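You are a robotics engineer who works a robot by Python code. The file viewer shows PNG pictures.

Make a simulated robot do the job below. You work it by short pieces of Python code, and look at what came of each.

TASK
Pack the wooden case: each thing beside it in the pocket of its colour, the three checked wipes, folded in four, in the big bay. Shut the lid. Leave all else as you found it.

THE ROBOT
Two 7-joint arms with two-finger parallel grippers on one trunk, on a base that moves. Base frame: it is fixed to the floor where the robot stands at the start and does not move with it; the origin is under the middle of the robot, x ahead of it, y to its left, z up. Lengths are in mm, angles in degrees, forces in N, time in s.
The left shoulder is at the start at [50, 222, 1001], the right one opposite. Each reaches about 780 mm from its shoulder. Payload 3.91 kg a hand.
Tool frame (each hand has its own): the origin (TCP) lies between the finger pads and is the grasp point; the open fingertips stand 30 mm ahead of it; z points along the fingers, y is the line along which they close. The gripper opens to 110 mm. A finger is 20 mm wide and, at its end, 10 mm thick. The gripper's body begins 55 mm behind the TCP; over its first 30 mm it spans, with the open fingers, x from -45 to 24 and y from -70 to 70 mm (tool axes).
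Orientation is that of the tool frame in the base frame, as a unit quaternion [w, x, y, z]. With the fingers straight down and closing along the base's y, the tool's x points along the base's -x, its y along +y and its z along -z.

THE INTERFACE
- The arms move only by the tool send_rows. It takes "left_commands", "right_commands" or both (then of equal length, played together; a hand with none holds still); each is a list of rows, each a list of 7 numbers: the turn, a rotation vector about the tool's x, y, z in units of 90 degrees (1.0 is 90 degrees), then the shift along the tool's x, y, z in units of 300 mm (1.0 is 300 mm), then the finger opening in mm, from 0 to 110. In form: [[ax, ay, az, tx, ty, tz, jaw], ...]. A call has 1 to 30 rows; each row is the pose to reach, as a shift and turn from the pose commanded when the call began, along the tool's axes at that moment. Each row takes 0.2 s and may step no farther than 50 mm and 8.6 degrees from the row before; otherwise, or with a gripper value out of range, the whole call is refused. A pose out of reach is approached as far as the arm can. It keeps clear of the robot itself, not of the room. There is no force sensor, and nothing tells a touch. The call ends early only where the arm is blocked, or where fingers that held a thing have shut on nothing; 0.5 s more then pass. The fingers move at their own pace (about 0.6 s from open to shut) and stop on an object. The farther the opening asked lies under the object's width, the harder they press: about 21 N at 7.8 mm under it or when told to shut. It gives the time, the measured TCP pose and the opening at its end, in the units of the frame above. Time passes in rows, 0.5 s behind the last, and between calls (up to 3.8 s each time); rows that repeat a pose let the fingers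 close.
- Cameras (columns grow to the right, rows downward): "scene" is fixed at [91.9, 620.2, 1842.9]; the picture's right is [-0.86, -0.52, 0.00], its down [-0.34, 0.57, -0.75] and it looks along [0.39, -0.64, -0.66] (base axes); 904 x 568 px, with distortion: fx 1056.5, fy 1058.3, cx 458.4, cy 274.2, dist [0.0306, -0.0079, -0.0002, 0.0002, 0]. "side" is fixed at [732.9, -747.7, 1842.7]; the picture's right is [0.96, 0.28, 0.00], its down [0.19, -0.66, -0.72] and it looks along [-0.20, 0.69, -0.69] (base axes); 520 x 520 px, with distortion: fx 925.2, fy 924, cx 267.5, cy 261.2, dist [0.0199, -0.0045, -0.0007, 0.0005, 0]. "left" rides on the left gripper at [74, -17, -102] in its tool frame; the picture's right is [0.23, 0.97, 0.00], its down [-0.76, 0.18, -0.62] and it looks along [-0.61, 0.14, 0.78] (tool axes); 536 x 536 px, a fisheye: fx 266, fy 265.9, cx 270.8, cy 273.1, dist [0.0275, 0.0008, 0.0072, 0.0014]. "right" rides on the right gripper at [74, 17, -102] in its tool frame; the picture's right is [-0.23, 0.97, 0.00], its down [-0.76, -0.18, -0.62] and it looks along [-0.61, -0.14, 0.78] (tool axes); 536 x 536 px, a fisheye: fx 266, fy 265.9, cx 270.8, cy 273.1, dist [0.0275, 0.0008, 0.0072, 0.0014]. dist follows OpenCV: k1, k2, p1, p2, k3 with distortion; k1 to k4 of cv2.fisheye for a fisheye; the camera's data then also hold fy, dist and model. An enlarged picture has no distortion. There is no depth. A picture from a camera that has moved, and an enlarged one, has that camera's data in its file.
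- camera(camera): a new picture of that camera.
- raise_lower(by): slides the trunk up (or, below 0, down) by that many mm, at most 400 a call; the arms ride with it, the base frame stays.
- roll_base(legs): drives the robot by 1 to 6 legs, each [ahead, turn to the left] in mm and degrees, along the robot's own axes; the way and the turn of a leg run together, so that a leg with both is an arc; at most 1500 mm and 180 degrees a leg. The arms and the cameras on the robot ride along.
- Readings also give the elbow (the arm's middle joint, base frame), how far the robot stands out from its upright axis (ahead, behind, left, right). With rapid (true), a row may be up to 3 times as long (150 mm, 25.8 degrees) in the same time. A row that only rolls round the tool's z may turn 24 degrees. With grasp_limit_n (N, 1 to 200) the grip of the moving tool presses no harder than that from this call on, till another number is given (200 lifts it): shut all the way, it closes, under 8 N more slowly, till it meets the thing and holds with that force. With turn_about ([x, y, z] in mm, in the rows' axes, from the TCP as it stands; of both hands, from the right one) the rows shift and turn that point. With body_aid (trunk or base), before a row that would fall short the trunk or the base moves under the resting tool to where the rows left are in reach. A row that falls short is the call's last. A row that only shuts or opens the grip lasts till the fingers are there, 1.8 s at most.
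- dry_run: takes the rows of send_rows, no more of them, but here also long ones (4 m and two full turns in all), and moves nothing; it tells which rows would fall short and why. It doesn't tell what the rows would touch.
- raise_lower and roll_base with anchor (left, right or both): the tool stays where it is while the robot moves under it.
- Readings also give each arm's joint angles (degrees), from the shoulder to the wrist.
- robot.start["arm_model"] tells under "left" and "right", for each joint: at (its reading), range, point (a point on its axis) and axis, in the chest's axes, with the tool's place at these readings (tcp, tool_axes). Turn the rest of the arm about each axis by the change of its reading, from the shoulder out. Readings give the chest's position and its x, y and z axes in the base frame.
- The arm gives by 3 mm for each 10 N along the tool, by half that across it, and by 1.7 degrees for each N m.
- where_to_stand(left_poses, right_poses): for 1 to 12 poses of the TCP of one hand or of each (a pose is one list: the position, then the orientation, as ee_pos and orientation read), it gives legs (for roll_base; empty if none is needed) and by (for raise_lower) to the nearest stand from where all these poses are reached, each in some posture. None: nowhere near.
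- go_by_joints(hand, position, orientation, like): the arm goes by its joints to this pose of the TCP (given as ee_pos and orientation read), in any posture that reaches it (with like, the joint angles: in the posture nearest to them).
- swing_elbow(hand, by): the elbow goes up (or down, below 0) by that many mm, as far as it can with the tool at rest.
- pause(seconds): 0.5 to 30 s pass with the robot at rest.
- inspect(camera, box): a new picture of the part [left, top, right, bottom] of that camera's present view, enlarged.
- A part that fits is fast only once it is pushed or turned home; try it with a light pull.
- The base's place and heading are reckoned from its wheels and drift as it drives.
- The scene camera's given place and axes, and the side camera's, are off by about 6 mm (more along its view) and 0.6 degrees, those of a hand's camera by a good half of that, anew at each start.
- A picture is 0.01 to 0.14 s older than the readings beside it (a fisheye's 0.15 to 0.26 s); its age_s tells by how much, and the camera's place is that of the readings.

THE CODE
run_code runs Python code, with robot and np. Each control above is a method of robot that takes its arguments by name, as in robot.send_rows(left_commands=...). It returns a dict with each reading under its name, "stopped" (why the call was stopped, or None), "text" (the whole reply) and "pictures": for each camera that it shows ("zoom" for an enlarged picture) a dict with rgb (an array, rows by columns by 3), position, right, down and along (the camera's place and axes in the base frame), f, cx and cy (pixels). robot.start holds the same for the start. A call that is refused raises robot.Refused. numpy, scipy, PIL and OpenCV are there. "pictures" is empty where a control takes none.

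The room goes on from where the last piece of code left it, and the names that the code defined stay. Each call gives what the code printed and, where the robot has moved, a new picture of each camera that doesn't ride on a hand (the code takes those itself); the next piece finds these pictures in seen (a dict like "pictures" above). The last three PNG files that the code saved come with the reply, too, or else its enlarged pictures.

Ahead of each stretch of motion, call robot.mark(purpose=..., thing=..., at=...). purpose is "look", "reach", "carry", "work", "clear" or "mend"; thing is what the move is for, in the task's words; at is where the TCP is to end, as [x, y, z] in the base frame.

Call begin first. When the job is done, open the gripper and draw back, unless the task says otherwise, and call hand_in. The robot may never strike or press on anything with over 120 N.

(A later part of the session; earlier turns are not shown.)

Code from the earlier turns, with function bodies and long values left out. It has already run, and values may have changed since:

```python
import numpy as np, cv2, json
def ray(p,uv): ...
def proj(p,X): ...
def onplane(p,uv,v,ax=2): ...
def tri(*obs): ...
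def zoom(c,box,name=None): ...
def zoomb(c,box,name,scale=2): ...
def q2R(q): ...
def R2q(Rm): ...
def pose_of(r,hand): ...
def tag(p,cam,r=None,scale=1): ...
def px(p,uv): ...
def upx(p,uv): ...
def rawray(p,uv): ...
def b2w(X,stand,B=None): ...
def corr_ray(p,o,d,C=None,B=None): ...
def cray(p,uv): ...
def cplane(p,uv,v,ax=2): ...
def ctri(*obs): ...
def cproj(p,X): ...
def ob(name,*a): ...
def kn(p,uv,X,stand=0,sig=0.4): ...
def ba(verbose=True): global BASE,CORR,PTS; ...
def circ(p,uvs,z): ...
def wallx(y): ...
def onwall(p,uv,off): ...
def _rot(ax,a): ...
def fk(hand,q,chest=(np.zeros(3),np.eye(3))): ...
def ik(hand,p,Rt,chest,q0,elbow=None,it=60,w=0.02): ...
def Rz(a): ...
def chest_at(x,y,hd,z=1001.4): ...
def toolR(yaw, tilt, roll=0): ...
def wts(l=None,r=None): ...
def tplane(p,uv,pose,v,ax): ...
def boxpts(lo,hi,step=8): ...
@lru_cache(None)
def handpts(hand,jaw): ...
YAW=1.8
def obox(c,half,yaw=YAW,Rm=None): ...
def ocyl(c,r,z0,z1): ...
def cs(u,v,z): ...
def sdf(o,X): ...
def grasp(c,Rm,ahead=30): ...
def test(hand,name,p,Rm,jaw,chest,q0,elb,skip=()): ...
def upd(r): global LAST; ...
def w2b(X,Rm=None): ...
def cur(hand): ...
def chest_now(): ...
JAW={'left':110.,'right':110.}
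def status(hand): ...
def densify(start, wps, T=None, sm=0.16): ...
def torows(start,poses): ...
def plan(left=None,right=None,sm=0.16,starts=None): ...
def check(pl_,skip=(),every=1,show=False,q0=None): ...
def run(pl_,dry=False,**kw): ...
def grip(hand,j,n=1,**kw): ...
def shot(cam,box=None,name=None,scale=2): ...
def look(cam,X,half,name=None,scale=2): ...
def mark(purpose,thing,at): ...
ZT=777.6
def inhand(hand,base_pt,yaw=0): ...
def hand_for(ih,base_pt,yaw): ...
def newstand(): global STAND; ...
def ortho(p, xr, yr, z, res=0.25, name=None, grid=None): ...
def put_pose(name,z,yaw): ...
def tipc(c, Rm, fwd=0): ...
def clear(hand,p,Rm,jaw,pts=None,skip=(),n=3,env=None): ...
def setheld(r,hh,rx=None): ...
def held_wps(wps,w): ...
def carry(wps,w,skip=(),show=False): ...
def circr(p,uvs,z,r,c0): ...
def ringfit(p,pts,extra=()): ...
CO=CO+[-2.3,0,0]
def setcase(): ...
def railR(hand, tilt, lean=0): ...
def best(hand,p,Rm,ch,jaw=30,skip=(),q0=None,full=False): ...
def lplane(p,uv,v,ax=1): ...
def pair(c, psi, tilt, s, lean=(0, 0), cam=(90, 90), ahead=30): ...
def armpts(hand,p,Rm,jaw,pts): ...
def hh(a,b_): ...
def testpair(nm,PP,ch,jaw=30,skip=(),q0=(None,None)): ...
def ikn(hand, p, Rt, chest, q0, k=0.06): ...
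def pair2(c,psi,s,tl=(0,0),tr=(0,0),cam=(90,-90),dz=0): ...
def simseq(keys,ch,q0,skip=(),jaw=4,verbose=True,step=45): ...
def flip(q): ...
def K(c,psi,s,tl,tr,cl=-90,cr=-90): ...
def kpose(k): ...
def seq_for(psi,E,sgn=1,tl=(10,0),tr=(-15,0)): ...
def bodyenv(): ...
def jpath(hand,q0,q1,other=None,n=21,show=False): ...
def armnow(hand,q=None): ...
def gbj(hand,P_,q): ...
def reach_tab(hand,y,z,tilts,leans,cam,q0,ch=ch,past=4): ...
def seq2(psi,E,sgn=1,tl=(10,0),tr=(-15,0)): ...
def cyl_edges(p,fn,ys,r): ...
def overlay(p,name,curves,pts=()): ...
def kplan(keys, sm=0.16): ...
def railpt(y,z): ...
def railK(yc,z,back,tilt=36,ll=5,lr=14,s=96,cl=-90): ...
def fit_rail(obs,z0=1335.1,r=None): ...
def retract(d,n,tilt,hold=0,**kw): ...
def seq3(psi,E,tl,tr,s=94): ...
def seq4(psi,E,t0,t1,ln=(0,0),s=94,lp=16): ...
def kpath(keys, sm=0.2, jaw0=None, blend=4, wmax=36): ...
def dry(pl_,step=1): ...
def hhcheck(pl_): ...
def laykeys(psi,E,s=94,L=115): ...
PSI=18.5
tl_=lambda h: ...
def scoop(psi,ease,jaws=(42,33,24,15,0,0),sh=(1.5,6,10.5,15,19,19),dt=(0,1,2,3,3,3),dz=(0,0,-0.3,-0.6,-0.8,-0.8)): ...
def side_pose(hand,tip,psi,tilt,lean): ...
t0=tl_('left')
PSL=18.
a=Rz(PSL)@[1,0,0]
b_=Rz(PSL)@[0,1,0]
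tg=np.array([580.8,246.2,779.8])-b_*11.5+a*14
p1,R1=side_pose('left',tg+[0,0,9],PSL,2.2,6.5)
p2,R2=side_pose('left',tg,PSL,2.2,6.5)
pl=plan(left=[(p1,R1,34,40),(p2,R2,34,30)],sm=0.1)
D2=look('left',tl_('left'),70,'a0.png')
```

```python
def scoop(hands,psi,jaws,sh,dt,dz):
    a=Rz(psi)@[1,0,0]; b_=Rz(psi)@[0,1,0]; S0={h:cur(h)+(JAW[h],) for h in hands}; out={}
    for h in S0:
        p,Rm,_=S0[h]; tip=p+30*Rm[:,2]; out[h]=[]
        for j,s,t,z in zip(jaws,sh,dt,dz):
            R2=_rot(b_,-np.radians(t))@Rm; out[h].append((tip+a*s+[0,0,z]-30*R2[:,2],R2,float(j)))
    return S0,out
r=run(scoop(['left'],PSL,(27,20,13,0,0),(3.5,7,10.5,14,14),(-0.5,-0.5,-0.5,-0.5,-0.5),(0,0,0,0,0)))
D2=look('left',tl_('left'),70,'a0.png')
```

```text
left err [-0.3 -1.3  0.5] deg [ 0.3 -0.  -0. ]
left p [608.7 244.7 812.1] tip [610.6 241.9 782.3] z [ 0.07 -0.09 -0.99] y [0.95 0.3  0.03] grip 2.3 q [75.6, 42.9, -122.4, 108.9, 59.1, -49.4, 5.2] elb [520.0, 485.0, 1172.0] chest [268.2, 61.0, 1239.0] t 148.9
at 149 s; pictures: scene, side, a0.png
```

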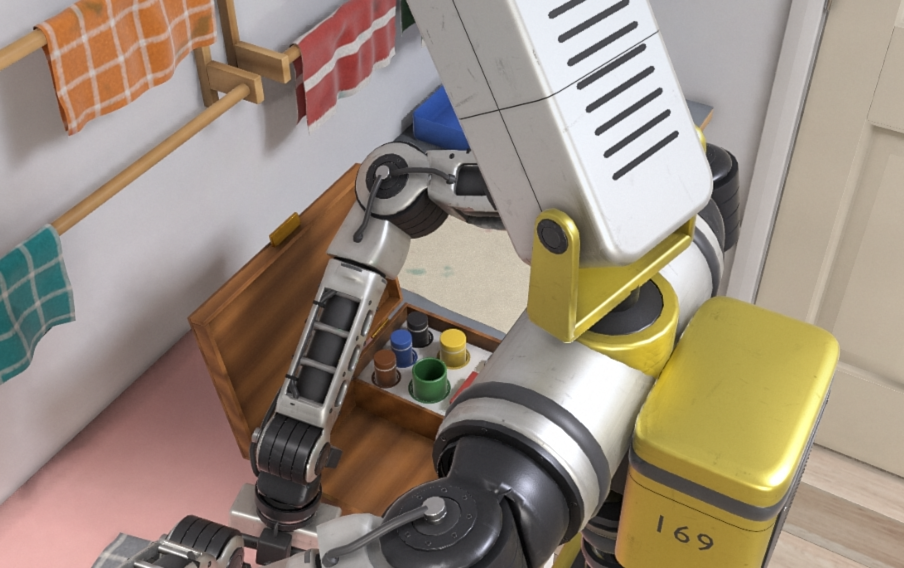

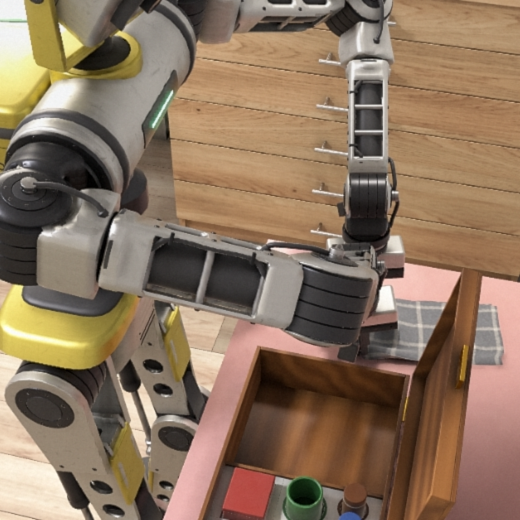

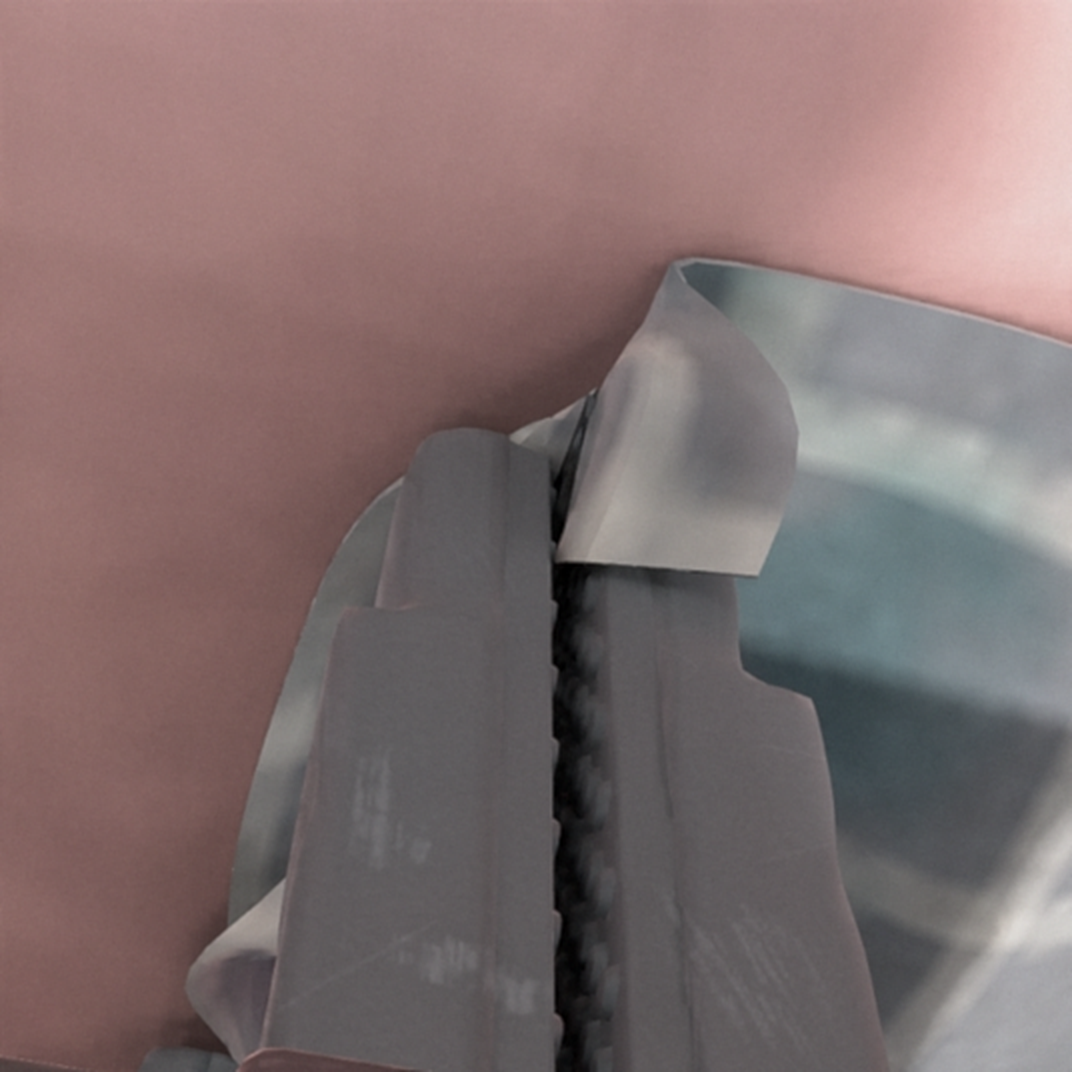

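```python
def kpose(k):
    P_=pair2(k[:3],k[3],k[4],k[5:7],k[7:9],k[9:11])
    if len(k)>11: P_=[(P_[0][0]+k[11:14],P_[0][1]),(P_[1][0]-k[11:14],P_[1][1])]
    return P_
def KD(c,psi,s,tl,tr,d=(0,0,0)): return np.r_[K(c,psi,s,tl,tr,90),d]
def know(psi):
    tl,tr=tl_('left'),tl_('right'); b_=Rz(psi)@[0,1,0]; s=(tl-tr)@b_/2; d=(tl-tr)/2-s*b_; an=[]
    for h,sg in (('left',1),('right',-1)):
        z=Rz(-psi)@cur(h)[1][:,2]; an.append((np.degrees(np.arctan2(z[0],-z[2])),np.degrees(np.arcsin(-sg*z[1]))))
    return KD((tl+tr)/2,psi,s,an[0],an[1],d)
k0=know(18.2); print(k0.round(1)); ua=Rz(YAW)@[1,0,0]; dz_=np.array([0,0,-4.]); a=Rz(18)@[1,0,0]
k1=k0.copy(); k1[:3]+=a*4+[0,0,18]
VB=59
keysA=[(k0,0,0),(k1,0,50),(KD(k0[:3]+a*30+[0,0,130],14,40,(4,9),(6,11),a*3+dz_/2),0,150),(KD((635,190,1030),8,40,(3,11),(3,12),dz_),0,180),(KD((615,135,1098),4,40,(0,11),(0,11),dz_),0,170),
       (KD(cs(-25,VB+10,1098),YAW,40,(0,11),(0,11),dz_),0,160),(KD(cs(-55,VB,1070),YAW,40,(-3,11),(-3,11),dz_),0,110),(KD(cs(-68,VB,1025),YAW,40,(-3,11),(-3,11),dz_),0,100)]
pl=kpath(keysA,sm=0.18); SK=('table',); hhcheck(pl); dry(pl)
```

```text
[615.6 203.6 782.9  18.2  38.    1.9   6.2   7.9  10.4  90.  -90.    6.9   2.3  -0.6]
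start off by [np.float64(0.0), np.float64(0.0)] rows 24
hand-hand (np.float64(14.0), 0) margins {'left': (np.float64(18.0), 'j4', 9), 'right': (np.float64(2.0), 'j4', 21)} clear {'left': (128.8, 'body', 'cL', 0), 'right': (31.4, 'body', 'cL', 0)} end q {'left': array([ 106.,   10., -103.,  120.,   98.,  -62.,   18.]), 'right': array([ 105.,   57., -104.,  142.,   98.,  -72.,   -6.])}
every row is in reach
at 149 s; pictures: scene, side
```

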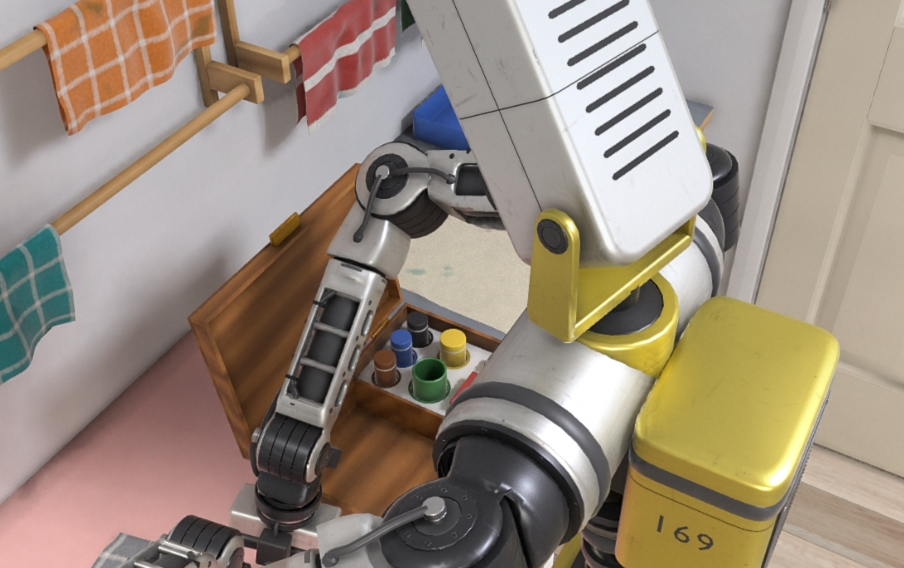

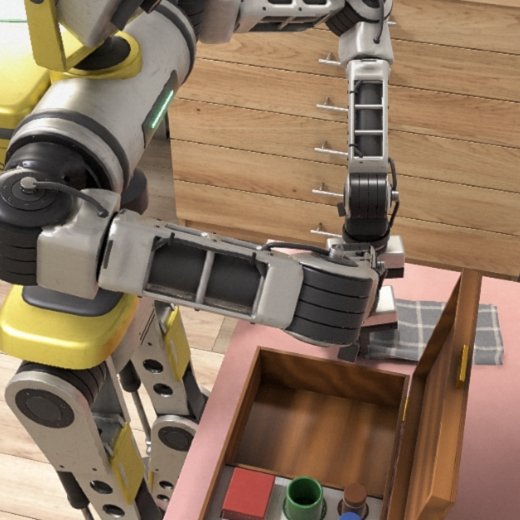

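```python
keysA[3]=(KD((630,185,1050),8,40,(1,11),(1,12),dz_),0,180)
pl=kpath(keysA[:4],sm=0.16)
mark('carry','grey checked wipe',kpose(keysA[-1][0])[0][0])
r=run(pl)
C0=shot('left',name='a0.png'); C1=shot('right',name='a1.png'); C2=shot('side',[280,170,480,370],'a2.png')
```

```text
start off by [np.float64(0.0), np.float64(0.0)] rows 13
left err [ 1.3  2.4 -2.5] deg [0.  0.1 0.4]
left p [ 624.5  232.6 1072.9] tip [ 625.8  227.1 1043.5] z [ 0.04 -0.19 -0.98] y [0.99 0.14 0.02] grip 2.3 q [107.9, 54.5, -106.0, 124.9, 99.8, -72.2, -15.7] elb [480.0, 524.0, 1291.0] chest [268.8, 61.4, 1238.6] t 151.8
right err [-1.6  1.1 -1.3] deg [-0.3 -0.3 -0.3]
right p [ 634.3  140.2 1082. ] tip [ 634.1  146.4 1052.6] z [-0.01  0.2  -0.98] y [-0.99 -0.14 -0.02] grip 2.9 q [107.2, 10.0, -102.5, 100.5, 105.9, -66.3, -9.0] elb [614.0, -178.0, 1322.0] chest [268.8, 61.4, 1238.6] t 151.8
at 153 s; pictures: scene, side, a0.png, a1.png, a2.png
```

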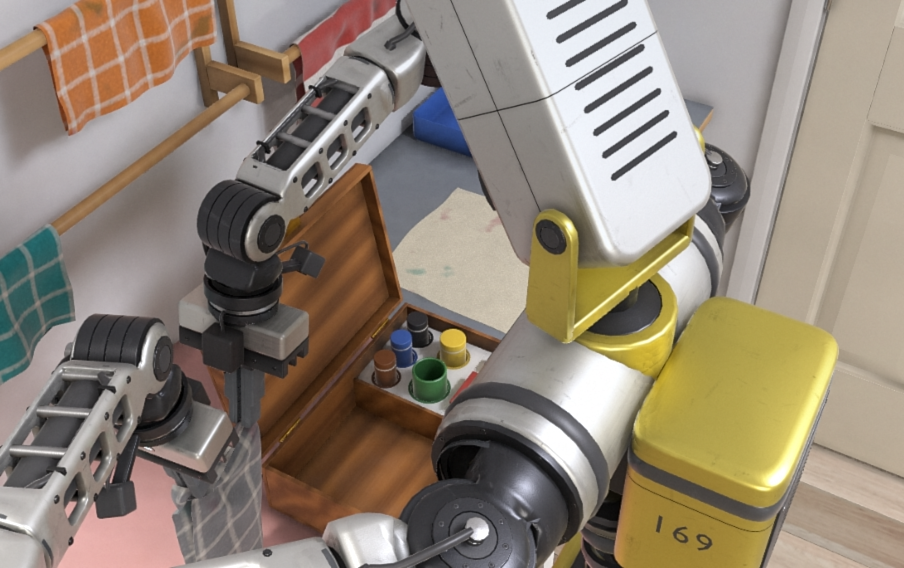

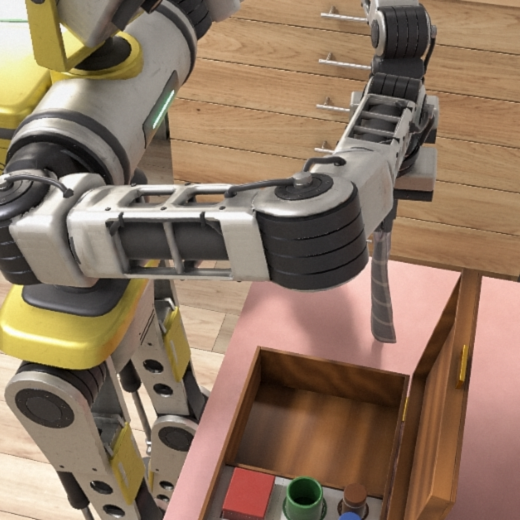

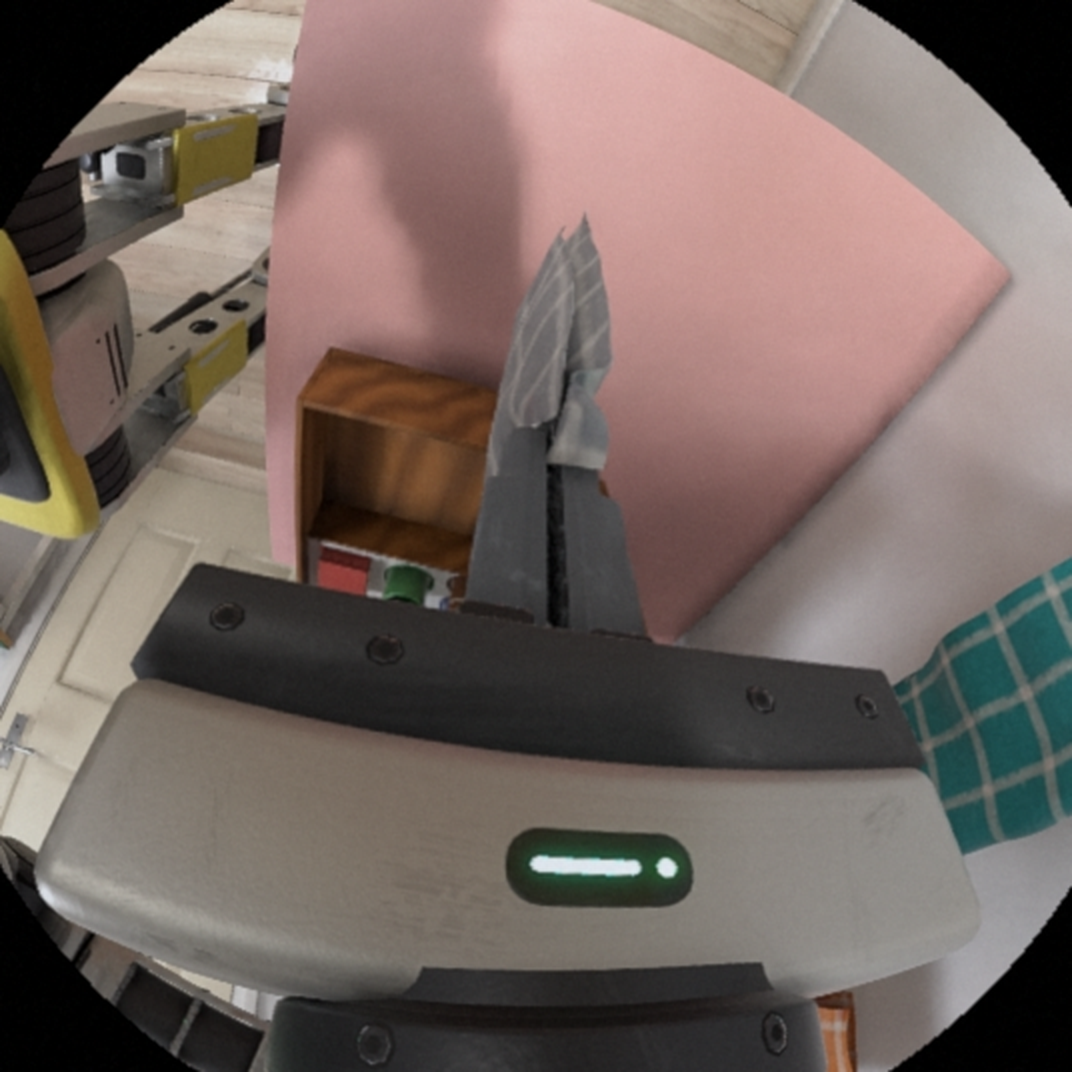

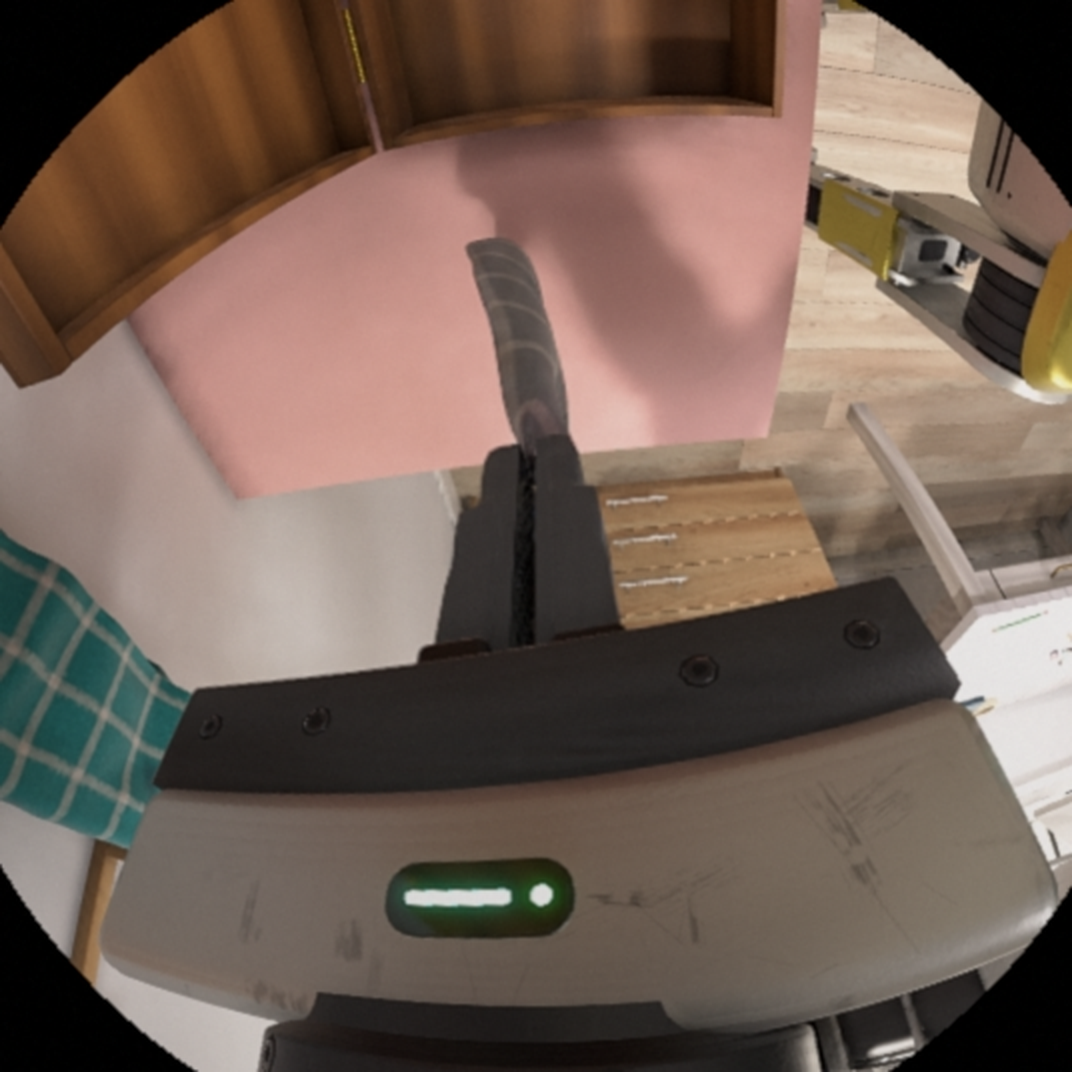

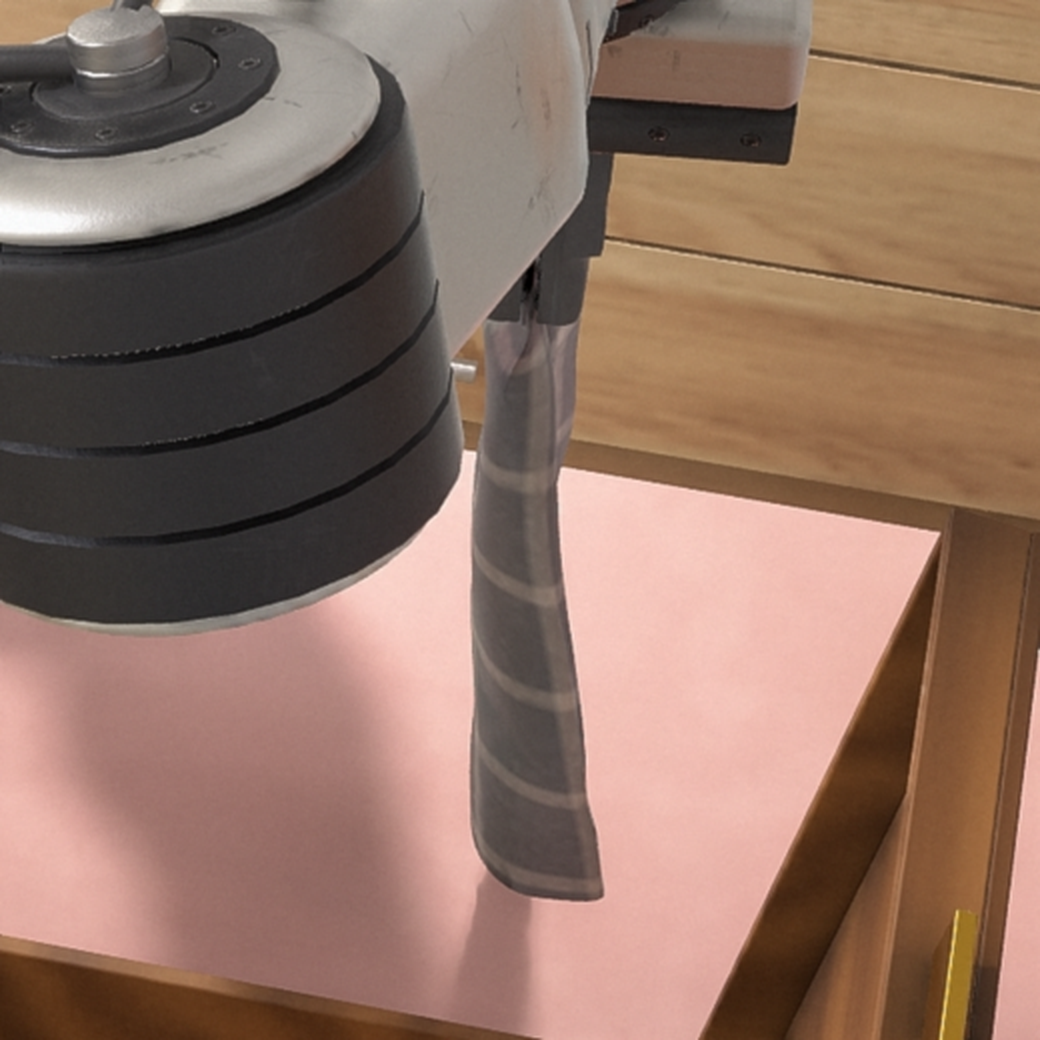

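```python
print(ctri((C1,(467,245)),(C2,(603,895))))
S2=shot('scene',[120,380,320,568],'a2.png')
for uv in [(585,213),(562,228)]:
    print([cplane(C0,uv,z).round(0) for z in (810,825,840)])
print('case corners pred',cproj(C1,np.array([cs(-107,160,854.5),cs(107,160,854.5)])).round(0),cproj(C0,np.array([cs(-107,160,854.5),cs(-107,160,ZT)])).round(0))
```

```text
(array([672.9, 148.6, 836.1]), [1.1, 1.1])
[array([639., 246., 810.]), array([637., 249., 825.]), array([635., 253., 840.])]
[array([630., 231., 810.]), array([628., 235., 825.]), array([627., 239., 840.])]
case corners pred [[781. 114.]
 [385. 150.]] [[298. 396.]
 [332. 344.]]
at 153 s; pictures: a2.png
```

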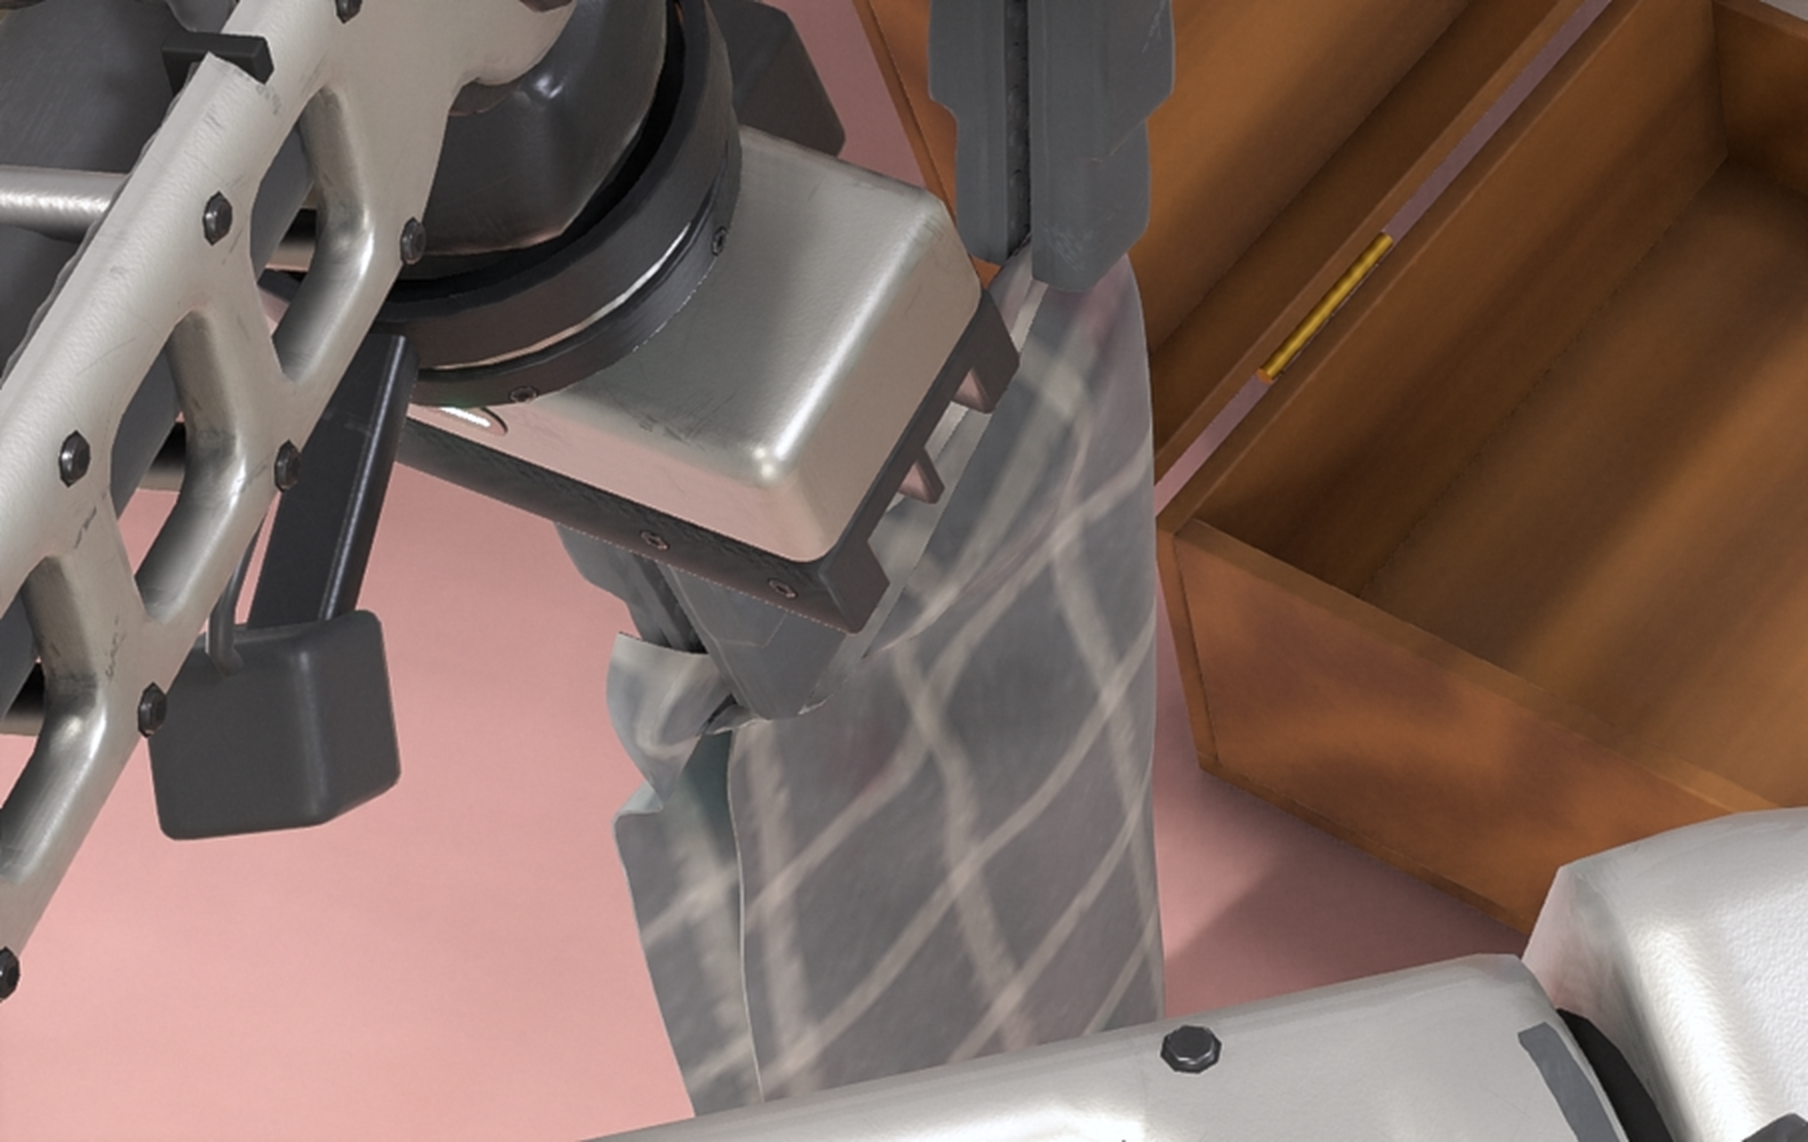

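```python
k0=know(8.); LN=11
def KB(u,z,t,v=None,d=dz_,s=40): return KD(cs(u,VB if v is None else v,z),YAW,s,(t,LN),(t,LN),d)
keysB=[(k0,0,0),(KD((630,150,1098),5,40,(2,LN),(2,LN),dz_),0,130),(KB(26,1100,3,VB+12),0,130),(KB(28,1065,6),0,100),(KB(25,1010,8),0,100),(KB(0,988,8),0,80),(KB(-50,925,6),0,90),(KB(-76,884,1),0,80)]
pl=kpath(keysB,sm=0.16); hhcheck(pl); dry(pl)
mark('carry','grey checked wipe',kpose(keysB[-1][0])[0][0])
r=run(pl)
C0=shot('left',name='a0.png'); C1=shot('right',name='a1.png'); C2=shot('side',[220,320,420,520],'a2.png')
```

```text
start off by [np.float64(0.0), np.float64(0.0)] rows 26
hand-hand (np.float64(28.0), 2) margins {'left': (np.float64(19.0), 'j4', 0), 'right': (np.float64(3.0), 'j4', 19)} clear {'left': (27.8, 'fing', 'cF', 25), 'right': (34.8, 'fing', 'cF', 25)} end q {'left': array([  89.,    3., -119.,  117.,   68.,  -55.,   30.]), 'right': array([  85.,   52., -122.,  139.,   58.,  -59.,    3.])}
every row is in reach
left err [-0.5 -0.1  0.8] deg [-0.1 -0.2 -0.2]
left p [521.7  17.8 910.2] tip [522.5  12.  880.8] z [ 0.03 -0.19 -0.98] y [1.   0.03 0.02] grip 2.3 q [90.8, 2.6, -120.3, 116.9, 68.5, -53.7, 30.9] elb [607.0, 295.0, 1232.0] chest [268.9, 61.4, 1237.9] t 158.6
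right err [-0.2 -0.6  0.3] deg [-0.1  0.   0.2]
right p [524.9 -74.1 917.7] tip [525.2 -68.4 888.2] z [ 0.01  0.19 -0.98] y [-1.   -0.03 -0.02] grip 2.9 q [87.8, 51.7, -124.2, 139.0, 58.6, -57.5, 4.1] elb [535.0, -373.0, 1219.1] chest [268.9, 61.4, 1237.9] t 158.6
at 159 s; pictures: scene, side, a0.png, a1.png, a2.png
```

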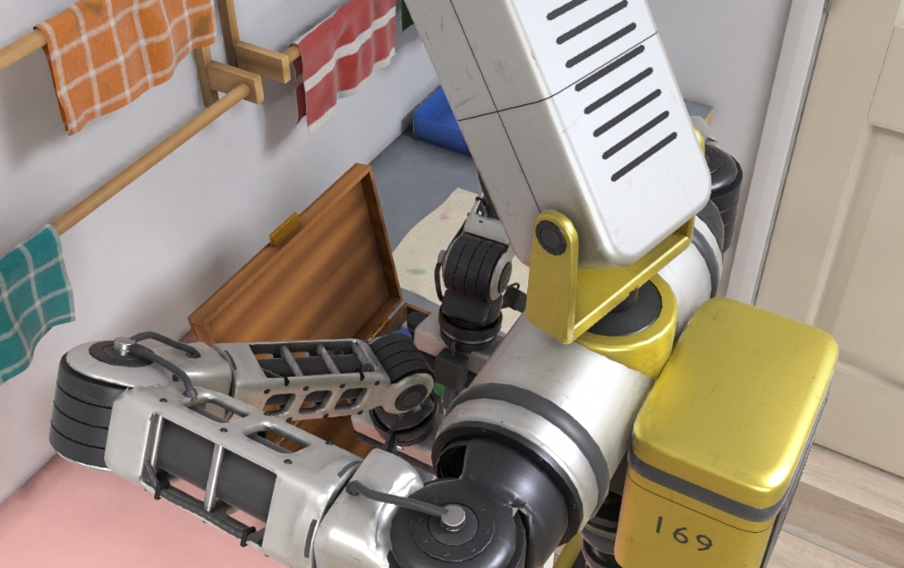

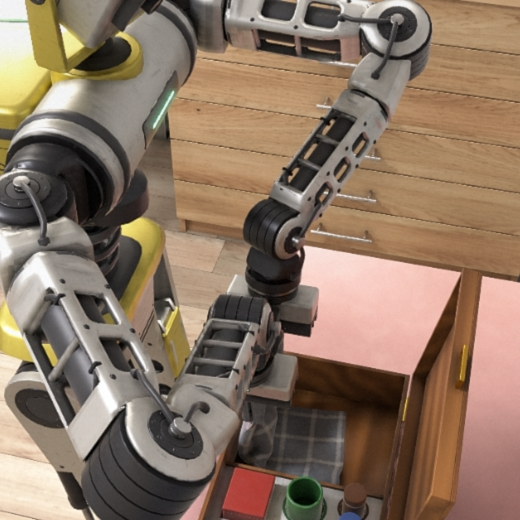

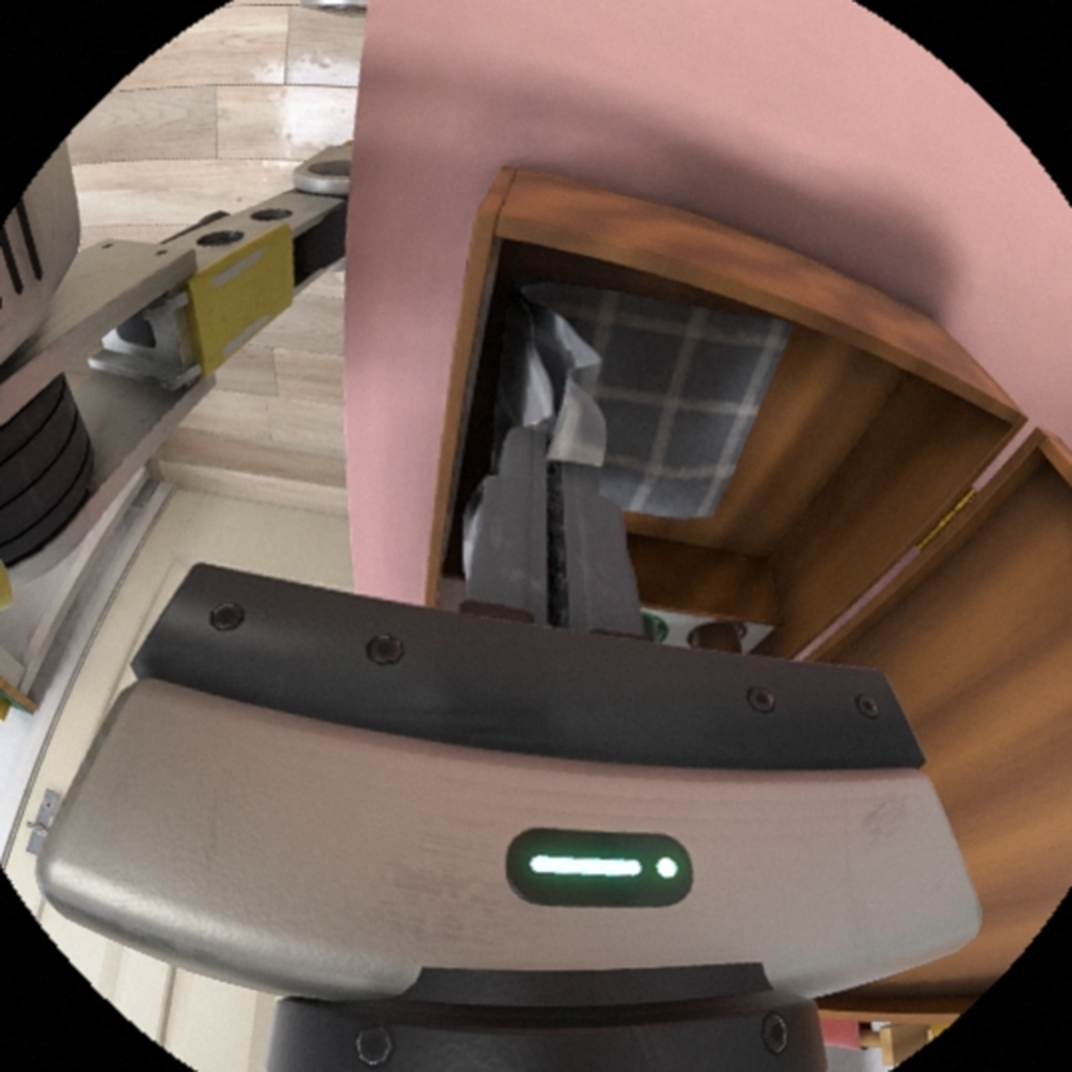

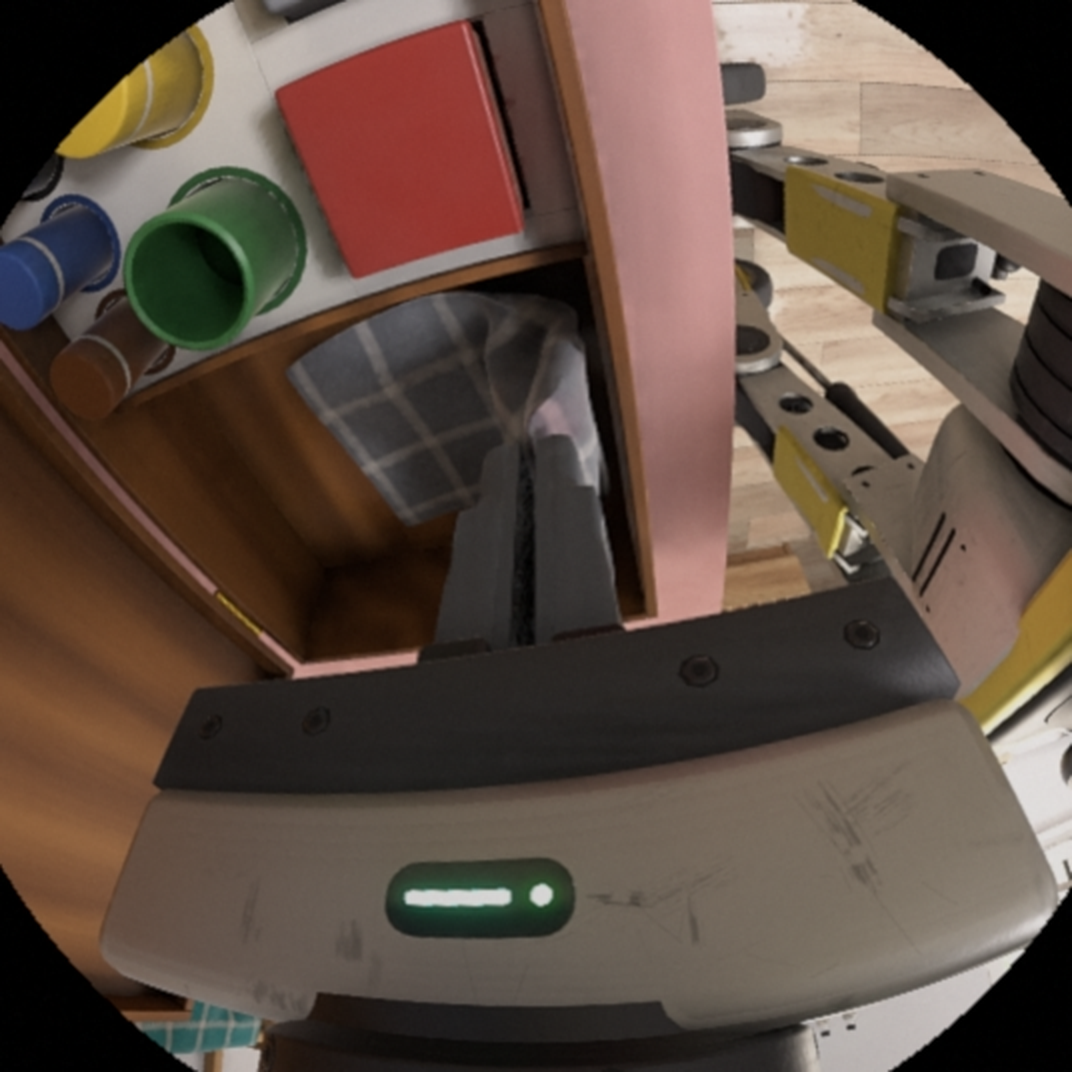

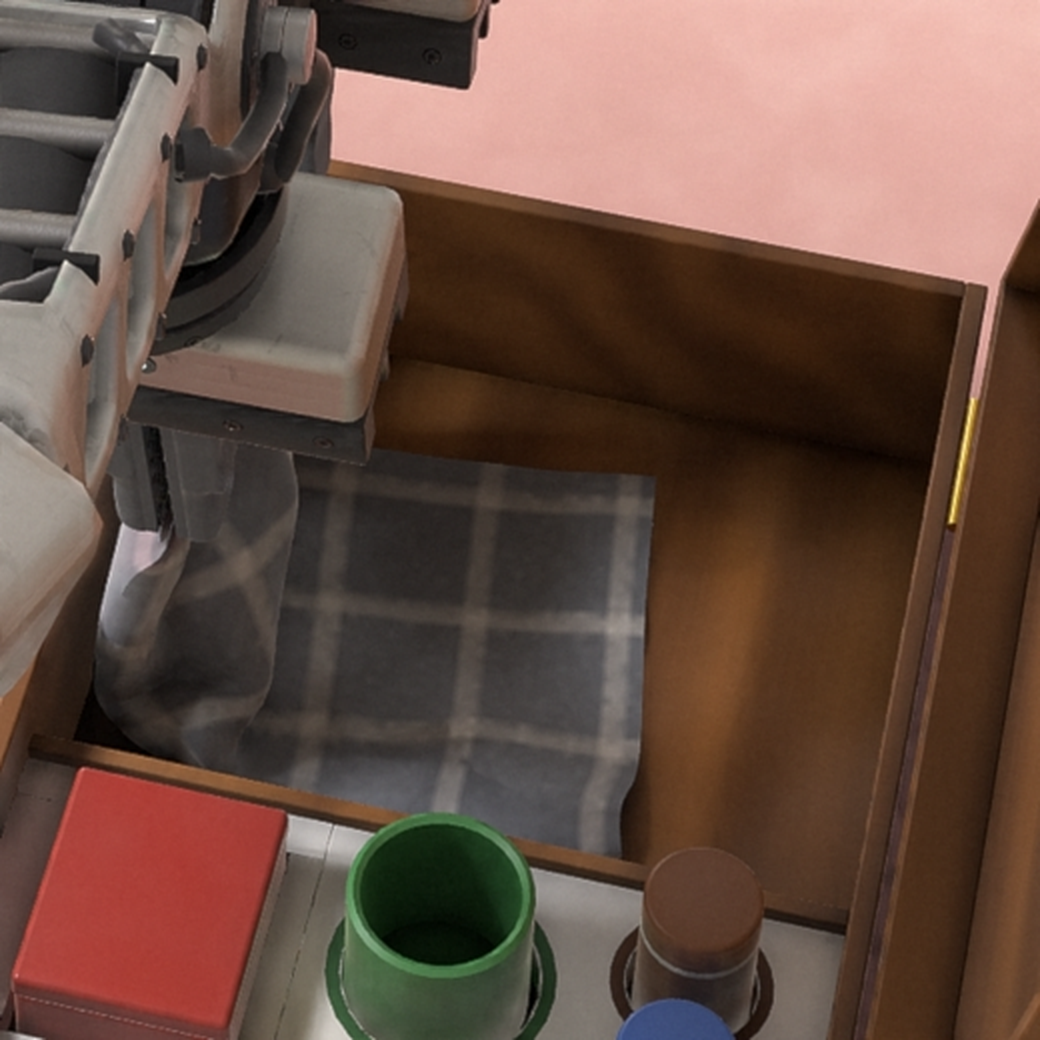

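```python
def tocase(X): return (Rz(-YAW)@(np.array(X,float)-np.r_[CO[:2],0])).round(1)
print(CO)
print('fold corner',tocase(ctri((C0,(712,516)),(C1,(288,372)))[0]),ctri((C0,(712,516)),(C1,(288,372)))[1])
print('free corner',tocase(ctri((C1,(405,523)),(C2,(655,477)))[0]),tocase(cplane(C1,(405,523),787)),tocase(cplane(C2,(655,477),787)))
print('stripes',[tocase(cplane(C2,uv,788)) for uv in [(623,625),(478,620),(330,608)]])
print('tips',tocase(tl_('left')),tocase(tl_('right')))
```

```text
[602.  -84.4   0. ]
fold corner [ 38.3  10.  791.2] [0.5, 0.5]
free corner [ 28.7 130.4 783. ] [ 26.3 125.  787. ] [ 28.7 128.9 787. ]
stripes [array([ 29.5,  78.9, 788. ]), array([ -7.8,  70.9, 788. ]), array([-46.5,  64.9, 788. ])]
tips [-76.4  98.9 880.8] [-76.3  18.4 888.2]
at 159 s; pictures: none, as the robot has not moved
```

```python
k0=know(YAW); de=-6*ua+[0,0,-1.5]
keysC=[(k0,0,0),(KB(-58,869,-3,d=de*0.3+dz_*0.7),0,80),(KB(-14,822,-9,d=de*0.8),0,90),(KB(11,803,-12,d=de),0,60)]
pl=kpath(keysC,sm=0.16); hhcheck(pl)
mark('work','grey checked wipe',kpose(keysC[-1][0])[0][0])
r=run(pl)
C0=shot('left',name='a0.png'); C1=shot('right',name='a1.png'); C2=shot('side',[220,320,420,520],'a2.png')
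```

```text
start off by [np.float64(0.0), np.float64(0.0)] rows 11
hand-hand (np.float64(27.0), 4) margins {'left': (np.float64(26.0), 'j2', 0), 'right': (np.float64(7.0), 'j4', 0)} clear {'left': (14.1, 'fing', 'cfloor', 10), 'right': (13.2, 'body', 'brown', 10)} end q {'left': array([  76.,    5., -117.,   83.,   94.,  -52.,  -13.]), 'right': array([  77.,   39., -118.,  100.,   91.,  -53.,  -31.])}
left err [-0.6 -0.5 -0.2] deg [ 0.1  0.1 -0.1]
left p [609.3  20.2 830.1] tip [603.3  14.3 801.3] z [-0.2  -0.2  -0.96] y [ 0.98  0.03 -0.21] grip 2.3 q [77.0, 4.0, -119.0, 82.7, 95.9, -50.6, -13.6] elb [597.0, 301.0, 1163.0] chest [268.8, 61.4, 1239.5] t 161.3
right err [ 0.1 -0.1  0.1] deg [ 0.2  0.  -0.1]
right p [624.8 -70.5 833.4] tip [618.5 -64.9 804.6] z [-0.21  0.19 -0.96] y [-0.98 -0.03  0.21] grip 2.9 q [79.4, 38.1, -120.8, 99.4, 92.6, -50.5, -31.5] elb [575.0, -318.0, 1184.0] chest [268.8, 61.4, 1239.5] t 161.3
at 161 s; pictures: scene, side, a0.png, a1.png, a2.png
```

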